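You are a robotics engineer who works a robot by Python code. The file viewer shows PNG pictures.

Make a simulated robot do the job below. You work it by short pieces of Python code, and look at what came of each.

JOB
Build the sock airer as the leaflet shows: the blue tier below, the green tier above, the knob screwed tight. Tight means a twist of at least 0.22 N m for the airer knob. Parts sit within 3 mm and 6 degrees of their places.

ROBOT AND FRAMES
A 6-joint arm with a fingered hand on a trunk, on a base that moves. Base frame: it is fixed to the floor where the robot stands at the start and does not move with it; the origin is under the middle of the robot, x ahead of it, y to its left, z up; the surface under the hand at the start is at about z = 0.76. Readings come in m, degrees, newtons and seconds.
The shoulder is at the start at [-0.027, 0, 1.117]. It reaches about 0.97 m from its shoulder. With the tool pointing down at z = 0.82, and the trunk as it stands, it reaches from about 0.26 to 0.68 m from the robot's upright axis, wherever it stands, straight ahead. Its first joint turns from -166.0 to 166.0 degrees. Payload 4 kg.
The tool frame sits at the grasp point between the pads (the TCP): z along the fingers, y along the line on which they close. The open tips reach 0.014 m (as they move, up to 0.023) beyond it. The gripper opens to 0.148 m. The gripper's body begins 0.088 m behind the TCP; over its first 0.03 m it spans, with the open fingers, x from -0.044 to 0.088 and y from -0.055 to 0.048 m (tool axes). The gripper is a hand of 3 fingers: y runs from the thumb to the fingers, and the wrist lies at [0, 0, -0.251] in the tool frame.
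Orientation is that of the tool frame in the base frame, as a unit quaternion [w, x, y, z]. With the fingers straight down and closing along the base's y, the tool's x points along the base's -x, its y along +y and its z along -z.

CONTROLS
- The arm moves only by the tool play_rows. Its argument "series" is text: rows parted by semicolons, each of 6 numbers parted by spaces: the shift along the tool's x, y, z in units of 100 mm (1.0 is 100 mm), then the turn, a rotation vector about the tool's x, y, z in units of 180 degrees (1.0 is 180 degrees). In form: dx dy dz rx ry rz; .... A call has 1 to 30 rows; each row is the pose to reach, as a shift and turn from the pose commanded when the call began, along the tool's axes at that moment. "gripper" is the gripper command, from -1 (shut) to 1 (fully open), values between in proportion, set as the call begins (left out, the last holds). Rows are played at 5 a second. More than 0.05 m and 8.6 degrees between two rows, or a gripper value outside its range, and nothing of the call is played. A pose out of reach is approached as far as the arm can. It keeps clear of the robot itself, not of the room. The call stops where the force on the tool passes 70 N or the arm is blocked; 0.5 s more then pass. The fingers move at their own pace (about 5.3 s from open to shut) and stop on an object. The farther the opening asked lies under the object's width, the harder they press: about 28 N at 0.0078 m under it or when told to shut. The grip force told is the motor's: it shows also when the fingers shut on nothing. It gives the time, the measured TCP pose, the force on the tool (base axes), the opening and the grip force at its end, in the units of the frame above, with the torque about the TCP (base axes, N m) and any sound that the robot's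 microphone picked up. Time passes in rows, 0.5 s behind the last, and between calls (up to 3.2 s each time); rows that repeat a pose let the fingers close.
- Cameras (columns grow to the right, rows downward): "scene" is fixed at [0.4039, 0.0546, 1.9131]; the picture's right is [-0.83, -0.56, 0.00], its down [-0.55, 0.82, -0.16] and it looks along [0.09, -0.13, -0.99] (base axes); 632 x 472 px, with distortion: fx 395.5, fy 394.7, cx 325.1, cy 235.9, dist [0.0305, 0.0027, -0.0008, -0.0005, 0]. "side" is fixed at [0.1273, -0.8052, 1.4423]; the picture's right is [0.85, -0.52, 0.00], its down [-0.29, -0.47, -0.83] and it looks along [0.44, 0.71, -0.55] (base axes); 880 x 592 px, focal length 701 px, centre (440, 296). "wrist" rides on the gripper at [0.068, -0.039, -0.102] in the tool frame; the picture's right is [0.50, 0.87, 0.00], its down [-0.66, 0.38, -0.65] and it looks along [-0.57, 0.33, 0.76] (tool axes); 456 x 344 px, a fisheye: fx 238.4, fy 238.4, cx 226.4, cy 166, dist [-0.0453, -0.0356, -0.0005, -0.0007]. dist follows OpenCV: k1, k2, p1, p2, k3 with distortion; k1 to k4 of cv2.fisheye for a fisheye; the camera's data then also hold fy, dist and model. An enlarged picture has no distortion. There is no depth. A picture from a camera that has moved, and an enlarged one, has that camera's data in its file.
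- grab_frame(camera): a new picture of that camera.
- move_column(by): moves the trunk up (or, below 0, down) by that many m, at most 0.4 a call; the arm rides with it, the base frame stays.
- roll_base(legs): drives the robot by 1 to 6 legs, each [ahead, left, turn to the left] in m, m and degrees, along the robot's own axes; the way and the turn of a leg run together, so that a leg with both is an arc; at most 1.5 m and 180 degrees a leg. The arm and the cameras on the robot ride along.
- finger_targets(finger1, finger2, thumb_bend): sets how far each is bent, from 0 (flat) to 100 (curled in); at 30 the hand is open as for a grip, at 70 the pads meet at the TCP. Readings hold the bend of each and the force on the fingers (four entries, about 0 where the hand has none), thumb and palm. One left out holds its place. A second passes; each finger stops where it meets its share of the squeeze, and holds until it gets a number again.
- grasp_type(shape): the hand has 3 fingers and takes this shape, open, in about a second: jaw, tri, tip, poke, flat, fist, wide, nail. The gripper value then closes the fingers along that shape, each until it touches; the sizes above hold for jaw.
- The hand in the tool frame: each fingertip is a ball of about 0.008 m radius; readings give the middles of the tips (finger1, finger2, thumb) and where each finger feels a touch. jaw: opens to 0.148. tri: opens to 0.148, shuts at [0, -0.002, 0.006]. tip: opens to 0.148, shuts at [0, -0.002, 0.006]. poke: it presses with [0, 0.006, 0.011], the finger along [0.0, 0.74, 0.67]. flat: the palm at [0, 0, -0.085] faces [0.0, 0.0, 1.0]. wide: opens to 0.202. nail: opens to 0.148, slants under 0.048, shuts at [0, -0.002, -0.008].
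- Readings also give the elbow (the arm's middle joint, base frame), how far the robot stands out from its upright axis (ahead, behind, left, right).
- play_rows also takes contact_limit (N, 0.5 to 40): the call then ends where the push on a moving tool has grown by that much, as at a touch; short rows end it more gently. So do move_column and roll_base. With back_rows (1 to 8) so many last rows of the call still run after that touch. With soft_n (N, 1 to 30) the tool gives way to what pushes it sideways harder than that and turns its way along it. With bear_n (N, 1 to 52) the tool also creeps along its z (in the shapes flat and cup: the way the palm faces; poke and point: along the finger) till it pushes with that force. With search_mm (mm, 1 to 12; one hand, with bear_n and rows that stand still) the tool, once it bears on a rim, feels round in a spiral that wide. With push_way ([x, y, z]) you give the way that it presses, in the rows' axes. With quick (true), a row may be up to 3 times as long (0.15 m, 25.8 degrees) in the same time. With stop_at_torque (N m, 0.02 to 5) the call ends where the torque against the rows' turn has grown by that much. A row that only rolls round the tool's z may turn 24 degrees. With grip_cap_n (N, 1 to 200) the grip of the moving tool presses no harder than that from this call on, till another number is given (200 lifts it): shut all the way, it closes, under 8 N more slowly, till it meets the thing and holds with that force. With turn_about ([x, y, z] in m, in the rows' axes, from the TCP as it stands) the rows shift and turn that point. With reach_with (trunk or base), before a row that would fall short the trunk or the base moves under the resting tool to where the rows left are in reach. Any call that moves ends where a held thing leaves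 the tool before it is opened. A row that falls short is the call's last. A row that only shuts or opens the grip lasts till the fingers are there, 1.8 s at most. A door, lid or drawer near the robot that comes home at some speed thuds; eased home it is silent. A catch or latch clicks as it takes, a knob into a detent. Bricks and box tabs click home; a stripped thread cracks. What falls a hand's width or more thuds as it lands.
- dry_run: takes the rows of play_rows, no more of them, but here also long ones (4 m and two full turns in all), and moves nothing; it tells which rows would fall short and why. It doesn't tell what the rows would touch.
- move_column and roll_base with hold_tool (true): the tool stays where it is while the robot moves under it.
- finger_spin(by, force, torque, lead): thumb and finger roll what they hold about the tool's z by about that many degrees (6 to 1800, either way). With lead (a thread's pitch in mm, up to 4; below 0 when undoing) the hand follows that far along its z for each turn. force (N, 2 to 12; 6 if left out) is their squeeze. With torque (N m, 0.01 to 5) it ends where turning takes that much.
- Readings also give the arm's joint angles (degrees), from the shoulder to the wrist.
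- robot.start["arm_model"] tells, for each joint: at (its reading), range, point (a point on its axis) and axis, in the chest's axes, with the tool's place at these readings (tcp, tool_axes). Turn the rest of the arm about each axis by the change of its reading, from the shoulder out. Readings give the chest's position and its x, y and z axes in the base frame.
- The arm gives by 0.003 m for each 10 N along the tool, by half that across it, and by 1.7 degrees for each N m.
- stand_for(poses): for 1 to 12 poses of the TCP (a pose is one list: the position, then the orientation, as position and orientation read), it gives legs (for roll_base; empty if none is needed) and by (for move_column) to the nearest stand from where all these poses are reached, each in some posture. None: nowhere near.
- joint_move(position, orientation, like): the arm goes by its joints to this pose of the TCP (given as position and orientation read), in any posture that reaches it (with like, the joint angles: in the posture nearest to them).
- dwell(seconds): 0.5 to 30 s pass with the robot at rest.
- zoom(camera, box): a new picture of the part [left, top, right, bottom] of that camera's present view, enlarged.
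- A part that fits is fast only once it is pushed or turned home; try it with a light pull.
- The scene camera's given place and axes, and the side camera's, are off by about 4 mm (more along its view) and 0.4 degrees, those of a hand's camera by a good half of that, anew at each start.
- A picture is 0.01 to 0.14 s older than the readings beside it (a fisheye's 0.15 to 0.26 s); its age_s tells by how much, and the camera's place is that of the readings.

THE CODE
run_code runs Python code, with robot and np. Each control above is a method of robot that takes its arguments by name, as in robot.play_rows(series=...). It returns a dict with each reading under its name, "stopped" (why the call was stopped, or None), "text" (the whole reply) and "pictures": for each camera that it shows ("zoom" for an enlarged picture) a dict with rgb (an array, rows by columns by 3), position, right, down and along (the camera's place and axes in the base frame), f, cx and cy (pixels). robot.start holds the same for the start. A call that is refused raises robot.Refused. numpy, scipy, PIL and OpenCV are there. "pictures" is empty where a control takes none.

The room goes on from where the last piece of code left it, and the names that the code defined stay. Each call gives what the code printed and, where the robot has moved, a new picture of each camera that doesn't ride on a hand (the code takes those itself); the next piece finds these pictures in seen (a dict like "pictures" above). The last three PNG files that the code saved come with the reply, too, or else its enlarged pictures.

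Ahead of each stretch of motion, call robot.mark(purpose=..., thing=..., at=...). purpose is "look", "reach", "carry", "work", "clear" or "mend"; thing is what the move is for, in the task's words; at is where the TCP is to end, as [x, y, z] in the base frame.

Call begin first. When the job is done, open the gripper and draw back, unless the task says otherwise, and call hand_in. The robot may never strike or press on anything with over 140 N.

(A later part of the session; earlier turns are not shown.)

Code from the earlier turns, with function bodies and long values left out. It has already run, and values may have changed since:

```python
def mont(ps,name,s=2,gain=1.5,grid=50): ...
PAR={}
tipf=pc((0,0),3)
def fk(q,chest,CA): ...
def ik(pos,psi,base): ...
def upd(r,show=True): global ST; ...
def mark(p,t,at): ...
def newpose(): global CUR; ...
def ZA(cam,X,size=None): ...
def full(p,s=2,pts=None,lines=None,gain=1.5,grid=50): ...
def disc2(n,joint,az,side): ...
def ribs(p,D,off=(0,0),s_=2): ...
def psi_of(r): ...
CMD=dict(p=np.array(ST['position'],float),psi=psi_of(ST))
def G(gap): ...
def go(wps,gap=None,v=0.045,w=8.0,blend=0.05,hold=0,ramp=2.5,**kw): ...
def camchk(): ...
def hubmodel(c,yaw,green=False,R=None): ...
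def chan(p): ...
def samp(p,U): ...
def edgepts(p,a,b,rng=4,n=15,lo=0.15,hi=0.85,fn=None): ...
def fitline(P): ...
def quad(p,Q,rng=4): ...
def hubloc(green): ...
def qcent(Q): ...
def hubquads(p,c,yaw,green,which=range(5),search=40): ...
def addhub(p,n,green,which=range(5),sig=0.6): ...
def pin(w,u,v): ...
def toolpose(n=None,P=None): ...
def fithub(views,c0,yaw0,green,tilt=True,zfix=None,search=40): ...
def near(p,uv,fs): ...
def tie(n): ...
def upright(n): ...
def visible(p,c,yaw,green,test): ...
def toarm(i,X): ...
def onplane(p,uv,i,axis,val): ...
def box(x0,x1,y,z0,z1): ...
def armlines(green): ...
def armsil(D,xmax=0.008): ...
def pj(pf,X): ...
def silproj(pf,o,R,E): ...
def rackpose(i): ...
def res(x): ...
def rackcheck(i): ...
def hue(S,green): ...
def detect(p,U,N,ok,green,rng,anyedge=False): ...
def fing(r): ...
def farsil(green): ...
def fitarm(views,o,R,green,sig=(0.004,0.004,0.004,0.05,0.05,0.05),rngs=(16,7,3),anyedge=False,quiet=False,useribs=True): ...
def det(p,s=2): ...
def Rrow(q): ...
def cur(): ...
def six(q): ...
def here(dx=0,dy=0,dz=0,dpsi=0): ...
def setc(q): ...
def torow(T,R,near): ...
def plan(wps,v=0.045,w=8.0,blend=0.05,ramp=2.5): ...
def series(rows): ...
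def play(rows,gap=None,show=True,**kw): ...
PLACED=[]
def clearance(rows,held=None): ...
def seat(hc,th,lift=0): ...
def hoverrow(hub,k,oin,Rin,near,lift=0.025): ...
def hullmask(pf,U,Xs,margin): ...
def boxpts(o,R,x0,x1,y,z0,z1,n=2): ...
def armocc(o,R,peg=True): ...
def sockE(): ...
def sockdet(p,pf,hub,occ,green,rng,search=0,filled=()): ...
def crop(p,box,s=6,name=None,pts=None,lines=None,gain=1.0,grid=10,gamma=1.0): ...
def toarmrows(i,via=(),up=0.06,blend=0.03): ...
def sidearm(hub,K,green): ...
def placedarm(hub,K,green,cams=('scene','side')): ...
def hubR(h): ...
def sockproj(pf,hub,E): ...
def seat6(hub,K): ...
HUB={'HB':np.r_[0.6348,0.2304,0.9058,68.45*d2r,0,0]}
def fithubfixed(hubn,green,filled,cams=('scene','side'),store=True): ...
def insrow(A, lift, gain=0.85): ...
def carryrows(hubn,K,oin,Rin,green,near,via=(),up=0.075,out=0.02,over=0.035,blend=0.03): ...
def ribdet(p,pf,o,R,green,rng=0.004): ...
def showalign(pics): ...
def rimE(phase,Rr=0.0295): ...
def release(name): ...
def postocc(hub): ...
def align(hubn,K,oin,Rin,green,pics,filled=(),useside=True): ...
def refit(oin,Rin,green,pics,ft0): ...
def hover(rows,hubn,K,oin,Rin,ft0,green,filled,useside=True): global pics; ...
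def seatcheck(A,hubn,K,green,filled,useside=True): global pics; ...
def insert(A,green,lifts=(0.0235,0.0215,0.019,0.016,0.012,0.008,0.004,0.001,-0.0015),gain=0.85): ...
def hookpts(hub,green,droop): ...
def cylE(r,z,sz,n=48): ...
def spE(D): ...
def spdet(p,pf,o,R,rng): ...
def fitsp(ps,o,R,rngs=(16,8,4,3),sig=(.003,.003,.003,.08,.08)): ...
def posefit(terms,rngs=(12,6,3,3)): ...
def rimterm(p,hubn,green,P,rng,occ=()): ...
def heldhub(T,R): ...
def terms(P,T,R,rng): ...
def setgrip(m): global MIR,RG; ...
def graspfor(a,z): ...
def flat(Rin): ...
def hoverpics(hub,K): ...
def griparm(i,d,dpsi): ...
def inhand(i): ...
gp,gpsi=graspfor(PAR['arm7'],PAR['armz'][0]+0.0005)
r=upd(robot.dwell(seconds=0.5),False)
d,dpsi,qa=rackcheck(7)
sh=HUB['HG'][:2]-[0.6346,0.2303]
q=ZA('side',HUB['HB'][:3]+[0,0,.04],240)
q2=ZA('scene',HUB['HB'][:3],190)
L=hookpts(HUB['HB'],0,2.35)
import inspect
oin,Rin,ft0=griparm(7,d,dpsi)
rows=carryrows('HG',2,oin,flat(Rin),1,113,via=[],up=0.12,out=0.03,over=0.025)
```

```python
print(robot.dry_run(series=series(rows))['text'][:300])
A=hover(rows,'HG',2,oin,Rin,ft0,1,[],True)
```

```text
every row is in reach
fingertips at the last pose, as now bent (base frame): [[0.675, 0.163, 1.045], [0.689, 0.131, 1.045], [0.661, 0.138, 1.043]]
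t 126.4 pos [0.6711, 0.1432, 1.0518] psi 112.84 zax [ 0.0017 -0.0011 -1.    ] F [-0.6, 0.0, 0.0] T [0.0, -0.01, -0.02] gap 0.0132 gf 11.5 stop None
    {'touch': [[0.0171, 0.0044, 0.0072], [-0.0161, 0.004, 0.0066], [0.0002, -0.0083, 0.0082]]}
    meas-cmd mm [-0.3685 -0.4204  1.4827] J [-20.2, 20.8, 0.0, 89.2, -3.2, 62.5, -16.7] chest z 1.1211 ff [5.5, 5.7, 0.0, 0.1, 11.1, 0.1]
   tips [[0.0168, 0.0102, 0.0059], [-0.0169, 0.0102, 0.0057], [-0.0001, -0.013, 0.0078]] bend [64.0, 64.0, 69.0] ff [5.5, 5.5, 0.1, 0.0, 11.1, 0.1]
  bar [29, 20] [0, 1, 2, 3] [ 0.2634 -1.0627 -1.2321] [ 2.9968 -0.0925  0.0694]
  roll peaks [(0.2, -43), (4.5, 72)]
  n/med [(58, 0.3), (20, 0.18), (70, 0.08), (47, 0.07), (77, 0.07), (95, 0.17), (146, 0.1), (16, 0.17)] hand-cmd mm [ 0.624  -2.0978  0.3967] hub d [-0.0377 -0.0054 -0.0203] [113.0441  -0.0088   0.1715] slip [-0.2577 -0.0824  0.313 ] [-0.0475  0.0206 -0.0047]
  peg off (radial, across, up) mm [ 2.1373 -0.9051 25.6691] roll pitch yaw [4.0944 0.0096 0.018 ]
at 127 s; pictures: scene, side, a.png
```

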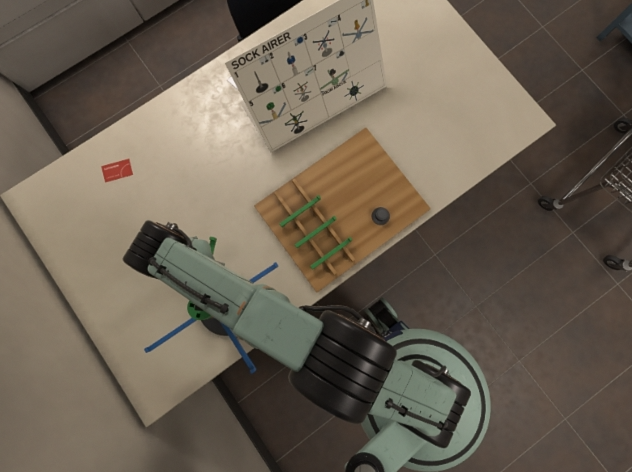

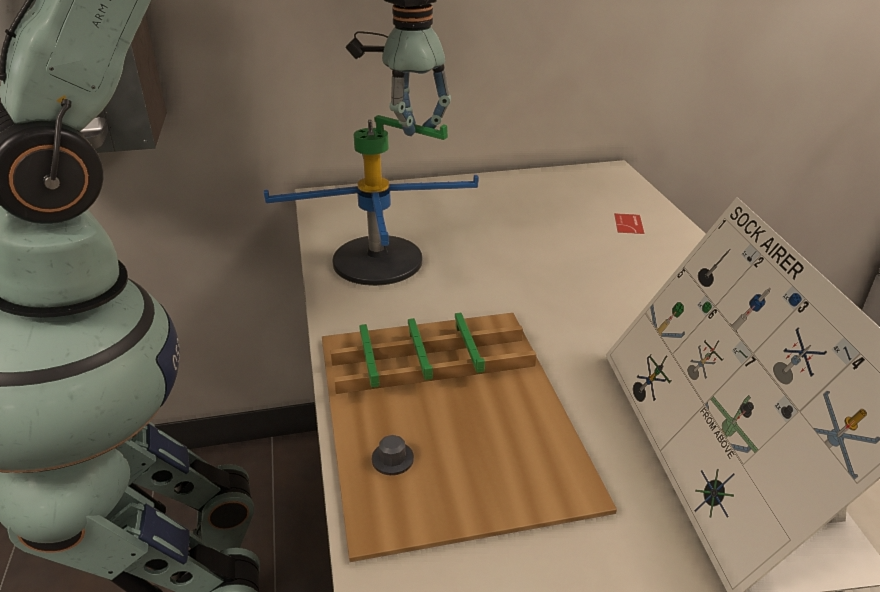

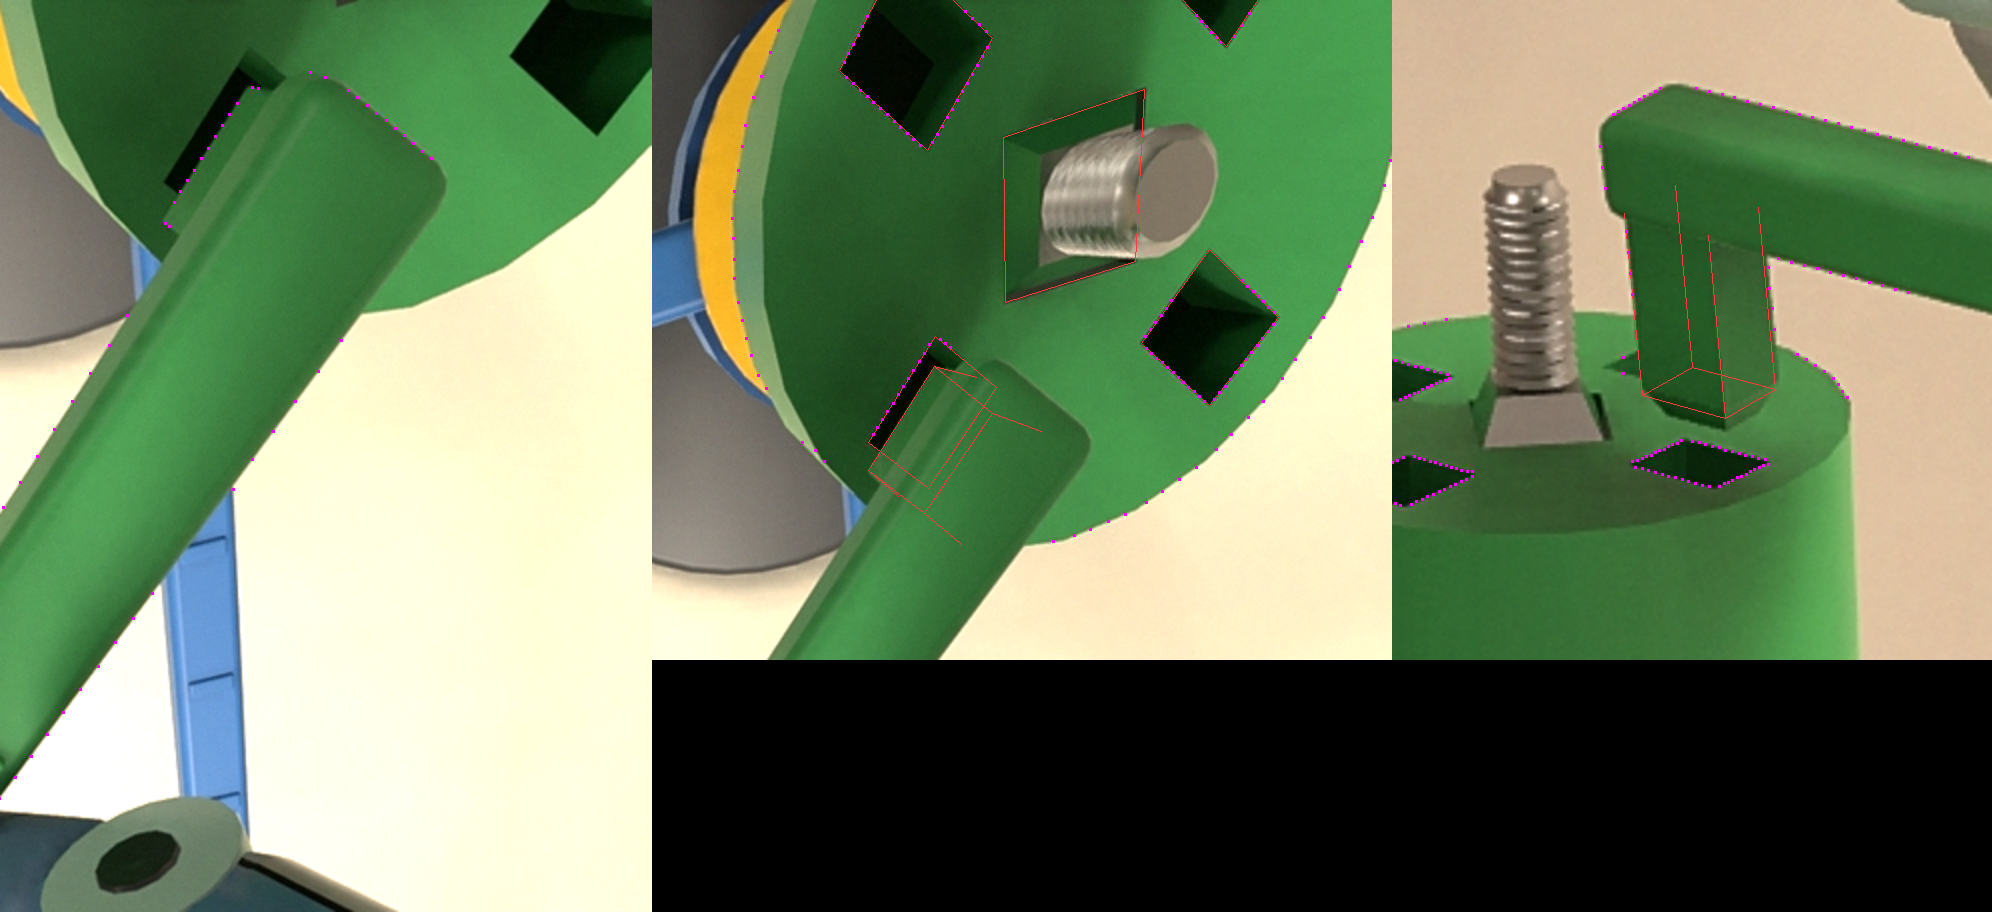

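```python
r=insert(A,1)
upd(robot.dwell(seconds=0.5),False)
A2=seatcheck(A,'HG',2,1,[],True)
```

```text
[ 0.0017  0.0031 -0.0022 -0.0144  3.4802 -0.0127]
room mm (hand, bar): {'post': (np.float64(42.9), np.float64(4.3)), 'hub': (np.float64(29.5), np.float64(-5.0)), 'arm-21': (np.float64(97.5), np.float64(75.3)), 'arm158': (np.float64(122.3), np.float64(80.9)), 'arm68': (np.float64(119.8), np.float64(80.8)), 'arm248': (np.float64(102.2), np.float64(75.4))}
t 129.1 pos [0.6738, 0.1442, 1.0237] psi 113.01 zax [-0.0526 -0.0251 -0.9983] F [0.8, -0.6, -0.3] T [0.04, 0.04, -0.01] gap 0.013 gf 11.1 stop None
    {'touch': [[0.0156, 0.004, 0.0069], [-0.0175, 0.0042, 0.0079], [0.0005, -0.0077, 0.0079]]}
    meas-cmd mm [ 0.7451 -2.4653  0.53  ] J [-20.9, 24.7, 0.0, 87.6, -4.5, 63.4, -15.2] chest z 1.1211 ff [5.9, 5.4, 0.1, 0.0, 11.3, 0.0]
  n/med [(42, 0.12), (20, 0.05), (34, 0.13), (41, 0.07), (72, 0.08), (67, 0.21), (96, 0.1), (16, 0.05)] hand-cmd mm [ 0.2115 -1.4442  0.0476] hub d [-0.347   0.2451  0.0323] [113.0396   0.8882   0.4227] slip [ 0.1816 -0.1061  0.1019] [-0.7774  1.6722  0.0848]
  peg off (radial, across, up) mm [-0.4971 -0.309   0.4778] roll pitch yaw [-0.0897  0.5627 -0.0043]
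at 130 s; pictures: scene, side, a.png
```

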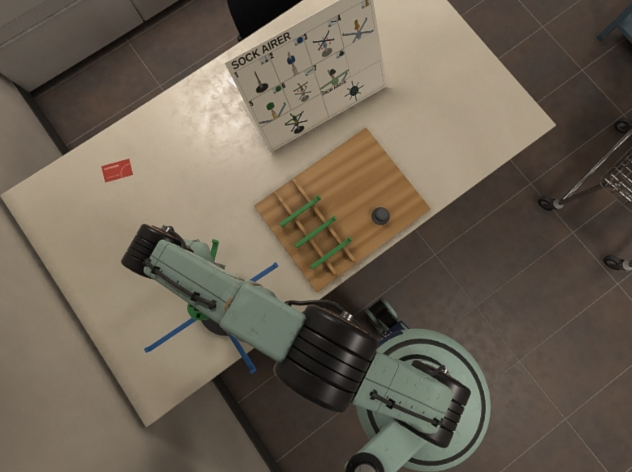

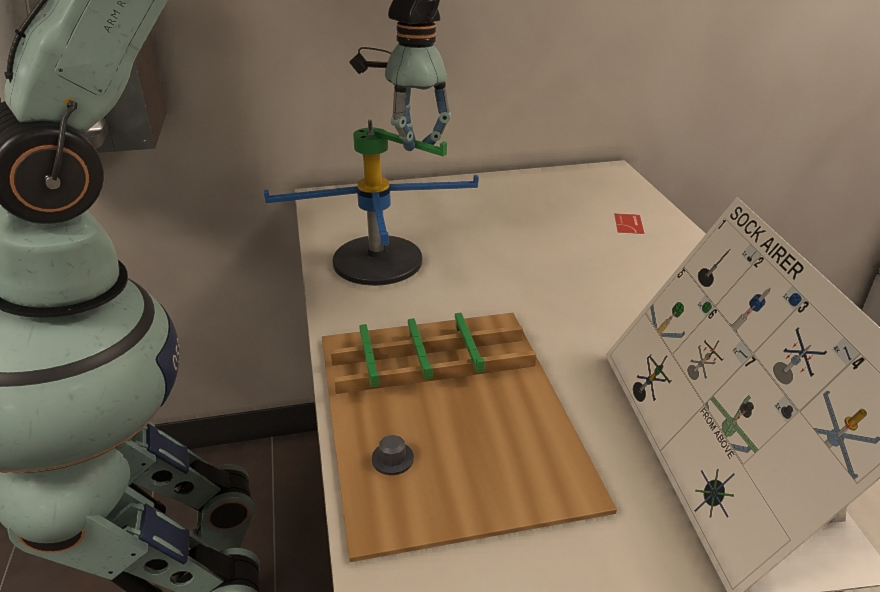

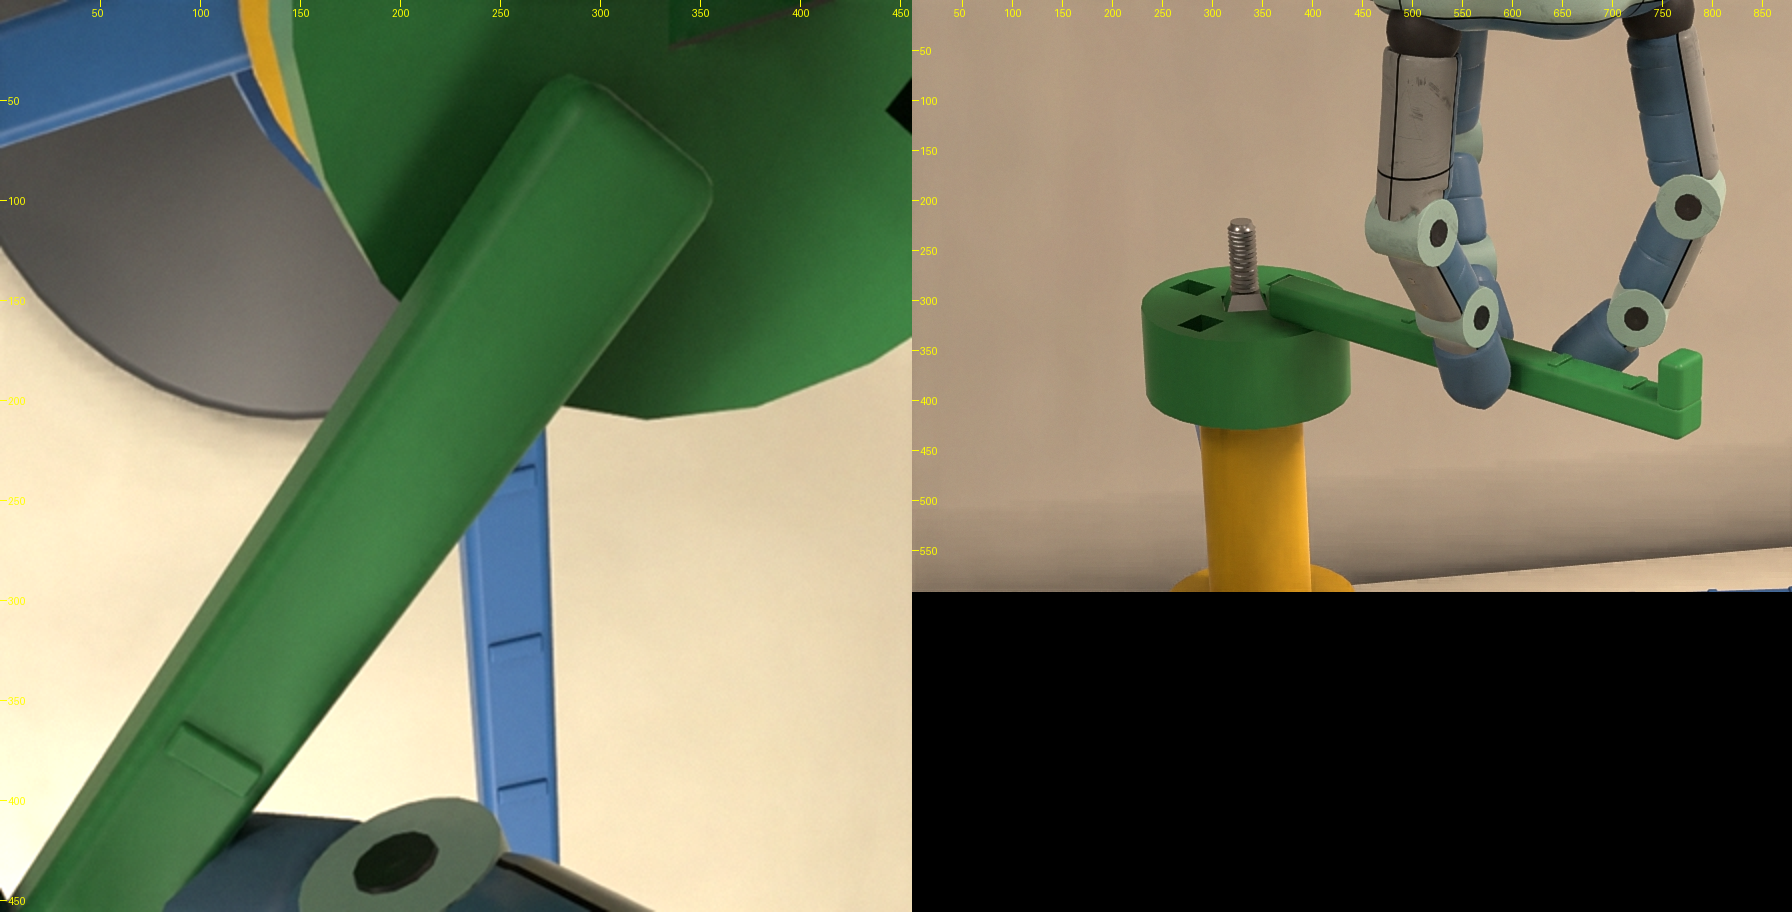

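```python
release('green arm')
PLACED.append((293.0,1.022,0.15))
OFF_POST=np.array([0.0005,-0.0016,0.0002]); OFF_RACK=np.array([0.0006,-0.0001,-0.0006])
setgrip(-1)
rows,gp=toarmrows(5,via=[[0.655,0.02,1.065,80]],up=0.055)
print(rows)
print(robot.dry_run(series=series(rows))['text'][:200])
```

```text
t 130.9 pos [0.6737, 0.1446, 1.0237] psi 112.94 zax [-0.051  -0.0262 -0.9984] F [-0.5, -0.5, -0.1] T [0.01, 0.03, -0.02] gap 0.0372 gf 0.2 stop None
    {'mean force': [-0.07, -0.23, 0.28]}
   tips [[0.0305, 0.0179, 0.0058], [-0.0318, 0.0176, 0.0054], [0.0004, -0.0225, 0.006]] bend [55.0, 55.0, 62.0] ff [0.0, 0.0, 0.0, 0.1, 0.0, 0.0]
18
room mm (hand, bar): {'post': (np.float64(42.9), None), 'hub': (np.float64(29.5), None), 'arm-21': (np.float64(97.5), None), 'arm158': (np.float64(122.3), None), 'arm68': (np.float64(119.8), None), 'arm248': (np.float64(84.5), None), 'arm293': (np.float64(-3.4), None)}
[[  0.6731   0.1467   1.0374 112.9597   3.3189  -0.0715]
 [  0.6726   0.1435   1.0654 112.1321   3.2355  -0.0697]
 [  0.6685   0.1149   1.0749 104.6839   2.4855  -0.0535]
 [  0.6644   0.0858   1.0718  97.1228   1.7242  -0.0371]
 [  0.6602   0.0567   1.0688  89.5617   0.9628  -0.0207]
 [  0.6559   0.0298   1.0631  81.9906   0.3157  -0.0068]
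 [  0.651    0.0095   1.0491  74.3975   0.0257  -0.0006]
 [  0.6458  -0.0059   1.0289  66.7983   0.       0.    ]
 [  0.6404  -0.0208   1.0081  59.1989   0.       0.    ]
 [  0.6351  -0.0357   0.9873  51.5996   0.       0.    ]
 [  0.6298  -0.0506   0.9665  44.0002   0.       0.    ]
 [  0.6245  -0.0655   0.9457  36.4009   0.       0.    ]
 [  0.6191  -0.0803   0.9249  28.8015   0.       0.    ]
 [  0.6138  -0.0952   0.9041  21.2022   0.       0.    ]
 [  0.6085  -0.1101   0.8798  13.6029   0.       0.    ]
 [  0.6062  -0.1166   0.8507  10.284    0.       0.    ]
 [  0.6062  -0.1166   0.8323  10.2808   0.       0.    ]
 [  0.6062  -0.1166   0.8262  10.2808   0.       0.    ]]
every row is in reach
fingertips at the last pose, as now bent (base frame): [[0.641, -0.13, 0.821], [0.58, -0.141, 0.821], [0.603, -0.095, 0.821]]
at 131 s; pictures: scene, side
```

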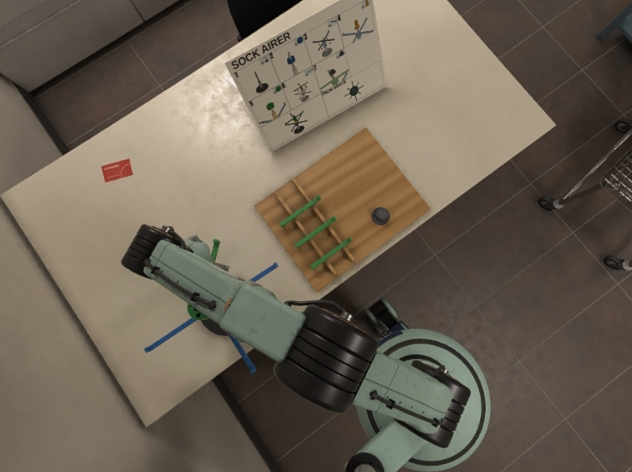

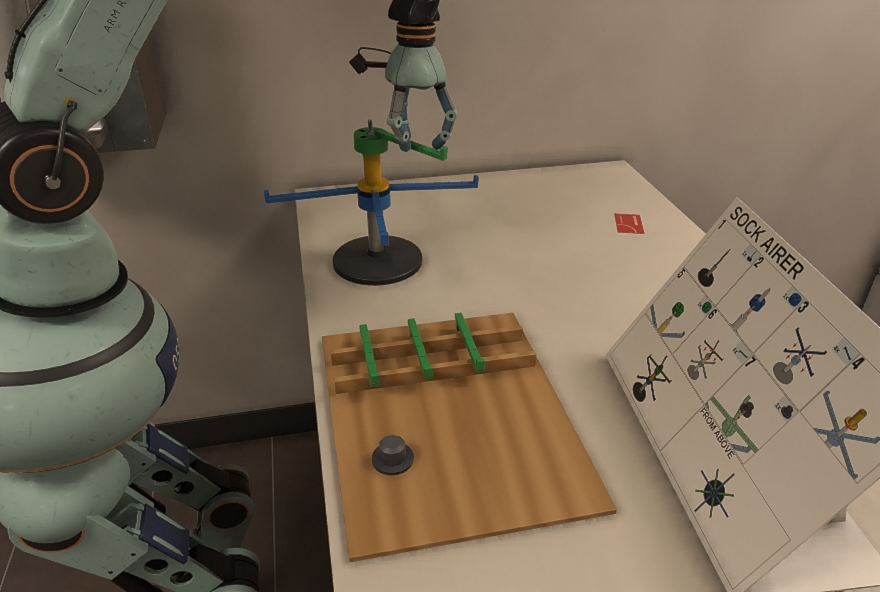

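```python
mark('reach','green arm',gp)
r=play(rows,gap=0.028); assert not r['stopped']
upd(robot.dwell(seconds=0.5),False)
d,dpsi,qa=rackcheck(5)
fithubfixed('HG',1,[2])
mont([full(qa,s=2),full(ZA('side',HUB['HG'][:3]),s=1)],'a.png')
```

```text
t 134.8 pos [0.6075, -0.1164, 0.8265] psi 10.33 zax [ 0.002   0.0002 -1.    ] F [-0.1, 0.4, -0.6] T [0.0, 0.02, -0.01] gap 0.0275 gf 0.0 stop None
    meas-cmd mm [1.3188 0.2475 0.2641] J [10.4, 38.8, 0.0, 100.0, 2.8, 33.2, 51.9] chest z 1.1211 ff [0.0, 0.0, 0.0, 0.0, 0.0, 0.0]
  arm fit n [[39, 13, 5, 12], [29, 0, 0, 0]] ribs [(0, -0.1), (0, -0.1), (1, 0.3), (2, 1.5)] med px 0.12 d mm [0.0504 1.9728 2.1897] deg [ 0.0008  0.0002 -0.0623]
to grasp mm [ -0.6396   1.0699 -22.6604] dpsi -0.15
HG n [111, 96] [0.6356 0.2283 1.0127] d mm [-0.0664 -0.5622  0.4473] yaw,tilt [112.9247   2.1144   0.9583]
at 135 s; pictures: scene, side, a.png
```

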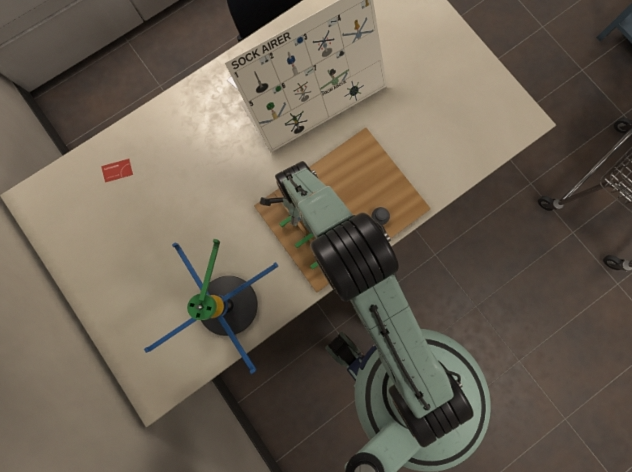

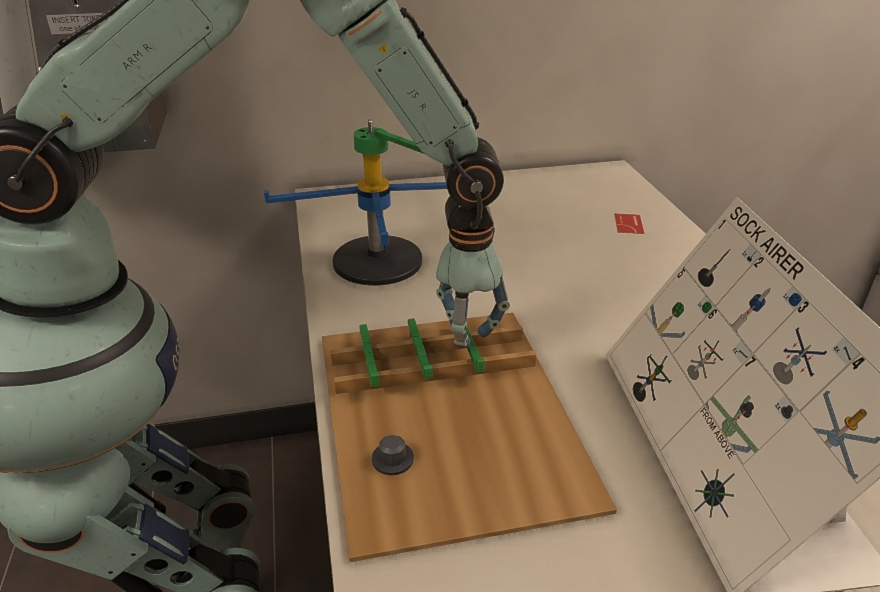

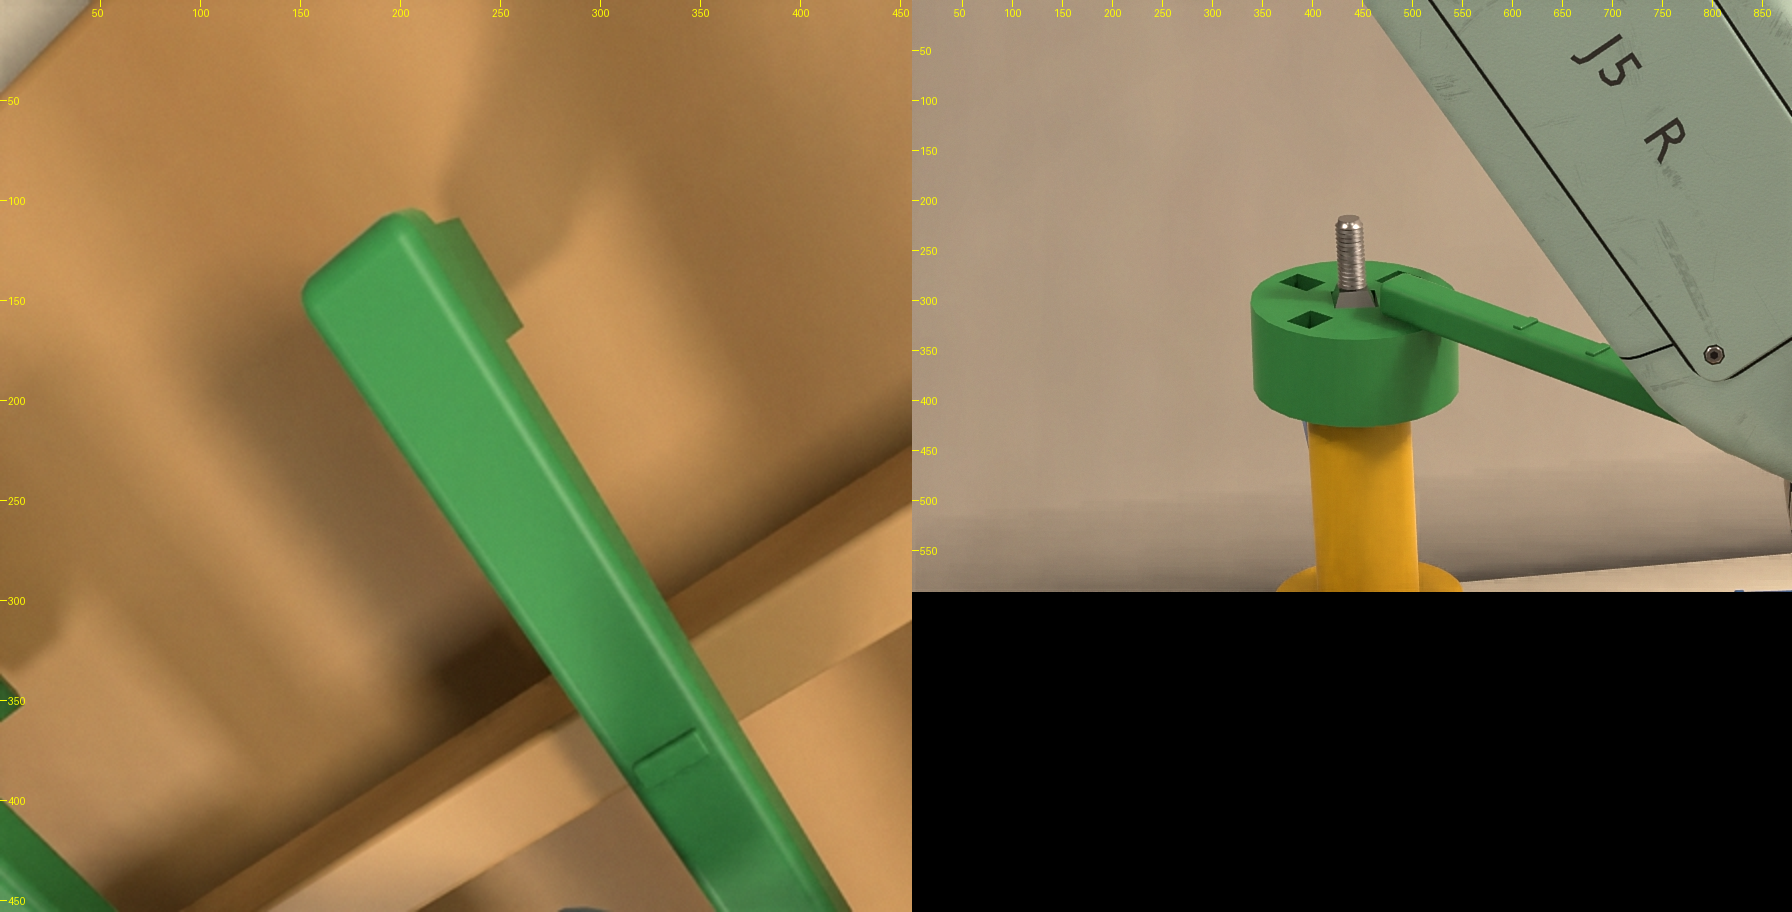

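```python
d[2]=-0.022
oin,Rin,ft0=griparm(5,d,dpsi)
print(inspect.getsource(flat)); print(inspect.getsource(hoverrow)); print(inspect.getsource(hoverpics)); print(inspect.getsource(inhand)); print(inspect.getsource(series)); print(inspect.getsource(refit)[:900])
print(hoverrow(HUB['HG'],0,oin,flat(Rin),233,0.026))
```

```text
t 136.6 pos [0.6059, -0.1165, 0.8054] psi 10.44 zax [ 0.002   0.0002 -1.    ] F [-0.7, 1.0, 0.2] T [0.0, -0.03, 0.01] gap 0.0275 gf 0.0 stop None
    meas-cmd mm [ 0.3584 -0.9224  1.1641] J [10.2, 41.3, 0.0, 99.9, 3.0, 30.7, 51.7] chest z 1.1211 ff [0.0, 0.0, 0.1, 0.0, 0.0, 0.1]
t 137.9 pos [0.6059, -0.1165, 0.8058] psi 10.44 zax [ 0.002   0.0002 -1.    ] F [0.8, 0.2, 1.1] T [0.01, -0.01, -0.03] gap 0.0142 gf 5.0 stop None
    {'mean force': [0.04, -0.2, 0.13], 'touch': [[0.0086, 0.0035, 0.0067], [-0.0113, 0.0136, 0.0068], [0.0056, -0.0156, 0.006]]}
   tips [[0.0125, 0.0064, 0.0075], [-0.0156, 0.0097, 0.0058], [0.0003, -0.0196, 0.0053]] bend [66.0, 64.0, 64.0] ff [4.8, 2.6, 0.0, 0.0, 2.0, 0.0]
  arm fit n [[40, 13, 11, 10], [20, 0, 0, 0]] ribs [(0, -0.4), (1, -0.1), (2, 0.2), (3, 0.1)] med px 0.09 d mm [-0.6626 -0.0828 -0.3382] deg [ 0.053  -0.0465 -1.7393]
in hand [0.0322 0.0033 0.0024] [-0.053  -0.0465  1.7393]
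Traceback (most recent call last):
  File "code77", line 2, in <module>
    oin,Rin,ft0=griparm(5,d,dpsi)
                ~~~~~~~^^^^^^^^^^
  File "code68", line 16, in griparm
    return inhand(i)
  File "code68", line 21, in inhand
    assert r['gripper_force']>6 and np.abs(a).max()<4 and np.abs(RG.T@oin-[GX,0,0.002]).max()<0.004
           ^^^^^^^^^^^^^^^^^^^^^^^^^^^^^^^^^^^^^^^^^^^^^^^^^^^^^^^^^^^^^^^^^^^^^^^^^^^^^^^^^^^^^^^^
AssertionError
at 138 s; pictures: scene, side, b.png
```

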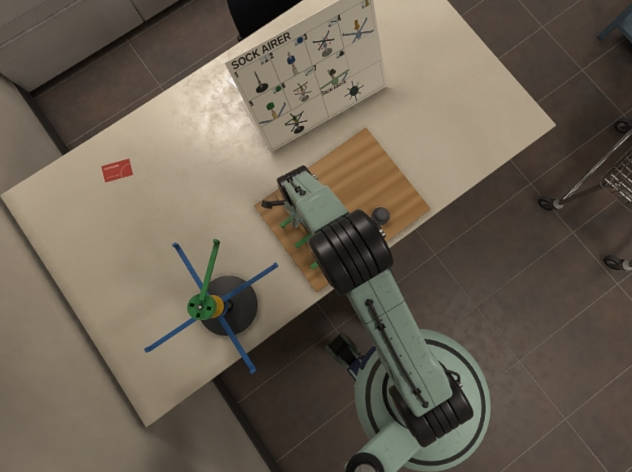

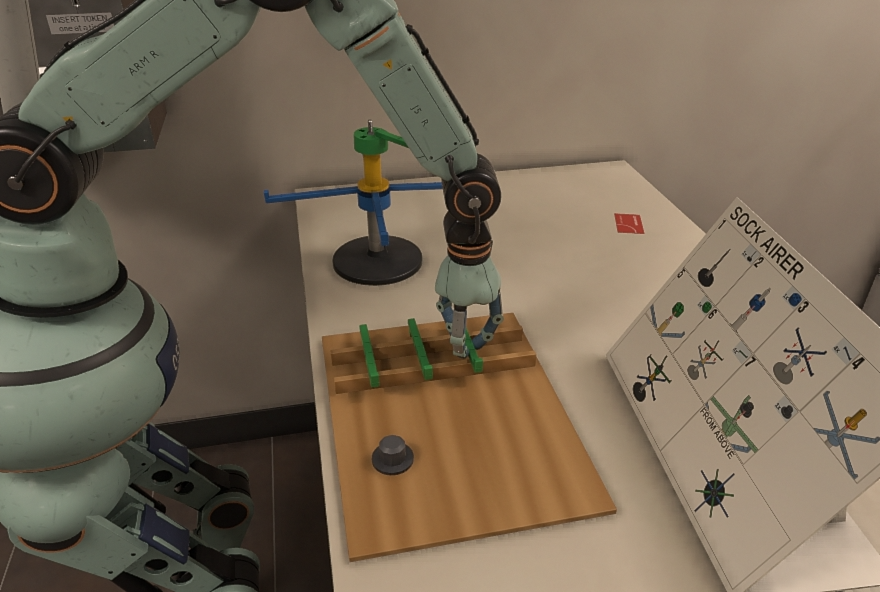

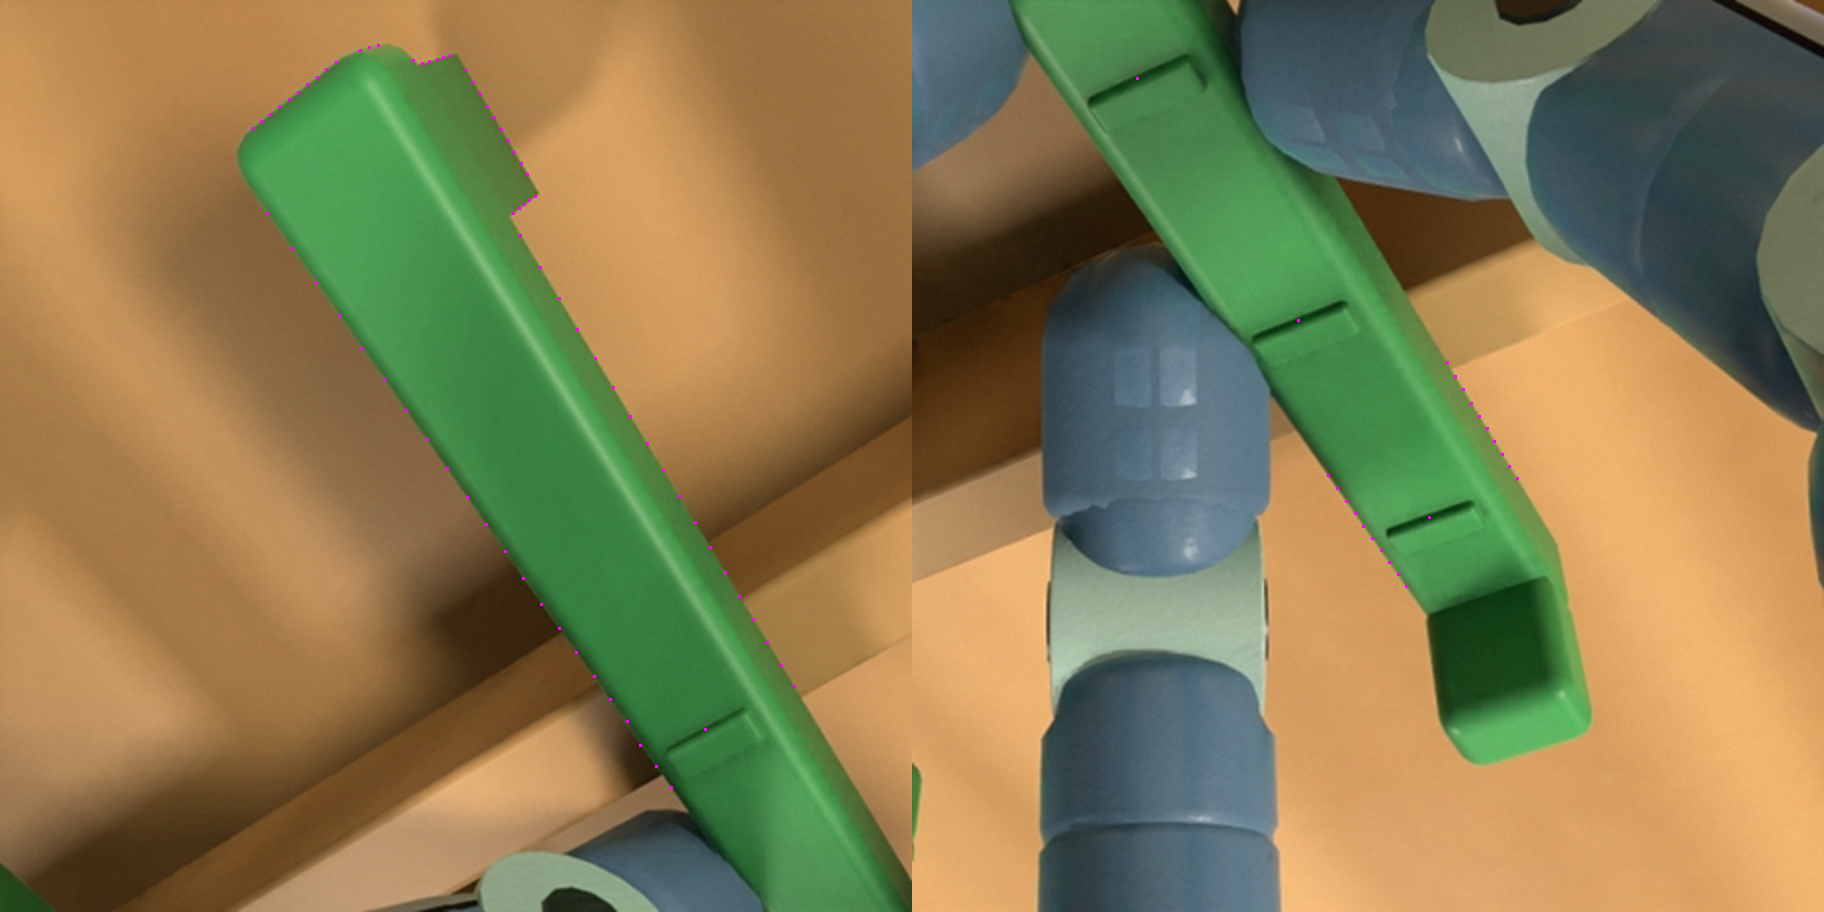

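```python
r=play([cur()],grip_cap_n=27); fing(r)
if r['finger forces'][0]<8:
    r=upd(robot.finger_targets(finger1=73)); fing(r)
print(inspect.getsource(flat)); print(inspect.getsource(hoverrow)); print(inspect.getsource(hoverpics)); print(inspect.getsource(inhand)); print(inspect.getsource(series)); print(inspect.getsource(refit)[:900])
oin,Rin,ft0=inhand(5)
print(hoverrow(HUB['HG'],0,oin,flat(Rin),233,0.026))
```

```text
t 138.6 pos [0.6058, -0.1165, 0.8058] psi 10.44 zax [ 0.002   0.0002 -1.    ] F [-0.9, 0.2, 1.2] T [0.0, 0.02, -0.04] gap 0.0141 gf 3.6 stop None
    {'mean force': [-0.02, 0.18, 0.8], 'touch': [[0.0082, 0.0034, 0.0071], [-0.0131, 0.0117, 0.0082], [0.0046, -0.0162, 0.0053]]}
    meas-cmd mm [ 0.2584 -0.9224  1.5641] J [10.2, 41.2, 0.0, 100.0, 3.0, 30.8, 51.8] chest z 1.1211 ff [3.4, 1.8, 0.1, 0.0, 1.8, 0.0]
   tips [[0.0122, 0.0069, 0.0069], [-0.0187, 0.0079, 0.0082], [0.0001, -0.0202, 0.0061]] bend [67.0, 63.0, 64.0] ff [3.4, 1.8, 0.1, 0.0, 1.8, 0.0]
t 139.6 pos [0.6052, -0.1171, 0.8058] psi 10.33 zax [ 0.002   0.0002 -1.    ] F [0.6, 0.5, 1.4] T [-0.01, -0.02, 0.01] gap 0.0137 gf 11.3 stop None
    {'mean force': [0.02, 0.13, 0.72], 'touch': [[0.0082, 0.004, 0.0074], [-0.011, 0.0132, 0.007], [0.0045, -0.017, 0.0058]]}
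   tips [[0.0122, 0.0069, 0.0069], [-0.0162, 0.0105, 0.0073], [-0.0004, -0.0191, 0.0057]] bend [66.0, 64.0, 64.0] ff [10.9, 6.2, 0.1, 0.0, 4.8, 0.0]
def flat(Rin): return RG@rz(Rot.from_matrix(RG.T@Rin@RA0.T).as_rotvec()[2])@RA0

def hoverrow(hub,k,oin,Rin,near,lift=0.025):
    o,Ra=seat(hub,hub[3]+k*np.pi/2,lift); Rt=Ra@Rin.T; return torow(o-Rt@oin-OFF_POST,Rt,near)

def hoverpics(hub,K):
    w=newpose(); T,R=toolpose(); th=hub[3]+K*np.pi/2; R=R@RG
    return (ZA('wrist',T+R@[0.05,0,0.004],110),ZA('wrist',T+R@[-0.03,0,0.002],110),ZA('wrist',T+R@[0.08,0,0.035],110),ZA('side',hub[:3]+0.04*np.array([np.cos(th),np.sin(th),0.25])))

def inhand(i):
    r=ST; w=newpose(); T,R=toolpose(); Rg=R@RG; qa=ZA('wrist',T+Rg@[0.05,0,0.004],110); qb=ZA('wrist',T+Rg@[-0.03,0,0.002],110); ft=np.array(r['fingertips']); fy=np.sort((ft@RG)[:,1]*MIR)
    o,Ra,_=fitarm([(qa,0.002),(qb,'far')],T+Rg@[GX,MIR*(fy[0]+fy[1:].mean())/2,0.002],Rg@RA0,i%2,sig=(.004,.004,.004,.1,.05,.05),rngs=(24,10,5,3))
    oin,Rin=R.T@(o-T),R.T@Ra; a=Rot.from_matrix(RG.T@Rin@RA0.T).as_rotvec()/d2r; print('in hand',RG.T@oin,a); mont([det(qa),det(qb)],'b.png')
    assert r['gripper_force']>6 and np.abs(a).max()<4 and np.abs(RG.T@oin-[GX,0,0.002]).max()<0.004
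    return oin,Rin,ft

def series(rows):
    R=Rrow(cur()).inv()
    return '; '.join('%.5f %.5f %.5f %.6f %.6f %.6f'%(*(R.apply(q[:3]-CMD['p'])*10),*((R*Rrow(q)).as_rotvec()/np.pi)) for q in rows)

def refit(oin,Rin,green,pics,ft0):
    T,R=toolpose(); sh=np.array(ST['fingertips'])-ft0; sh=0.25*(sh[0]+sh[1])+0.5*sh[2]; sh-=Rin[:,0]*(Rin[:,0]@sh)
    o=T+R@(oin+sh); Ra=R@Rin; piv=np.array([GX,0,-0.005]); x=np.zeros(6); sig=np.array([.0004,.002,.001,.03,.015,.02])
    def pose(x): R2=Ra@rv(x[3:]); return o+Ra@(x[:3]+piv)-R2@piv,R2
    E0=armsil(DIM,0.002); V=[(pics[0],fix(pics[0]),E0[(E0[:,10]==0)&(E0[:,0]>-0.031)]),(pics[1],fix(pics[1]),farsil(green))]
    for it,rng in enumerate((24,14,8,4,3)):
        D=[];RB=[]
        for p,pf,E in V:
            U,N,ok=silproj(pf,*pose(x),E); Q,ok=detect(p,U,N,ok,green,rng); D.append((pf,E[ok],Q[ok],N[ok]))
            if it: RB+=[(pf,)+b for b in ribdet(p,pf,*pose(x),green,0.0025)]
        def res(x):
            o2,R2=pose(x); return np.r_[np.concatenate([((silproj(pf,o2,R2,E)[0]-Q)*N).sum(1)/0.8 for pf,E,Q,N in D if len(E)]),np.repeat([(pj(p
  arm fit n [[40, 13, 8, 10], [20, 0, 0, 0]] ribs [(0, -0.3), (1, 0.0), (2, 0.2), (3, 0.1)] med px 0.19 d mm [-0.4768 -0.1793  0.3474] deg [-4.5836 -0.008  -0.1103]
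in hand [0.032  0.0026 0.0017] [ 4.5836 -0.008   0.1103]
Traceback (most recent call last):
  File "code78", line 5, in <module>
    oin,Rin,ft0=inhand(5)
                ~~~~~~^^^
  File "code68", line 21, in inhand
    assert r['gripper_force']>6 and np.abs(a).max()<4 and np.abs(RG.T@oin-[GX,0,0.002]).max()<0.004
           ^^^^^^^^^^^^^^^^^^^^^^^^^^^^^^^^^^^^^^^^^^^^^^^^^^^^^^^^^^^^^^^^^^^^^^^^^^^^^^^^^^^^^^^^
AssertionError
at 140 s; pictures: scene, side, b.png
```

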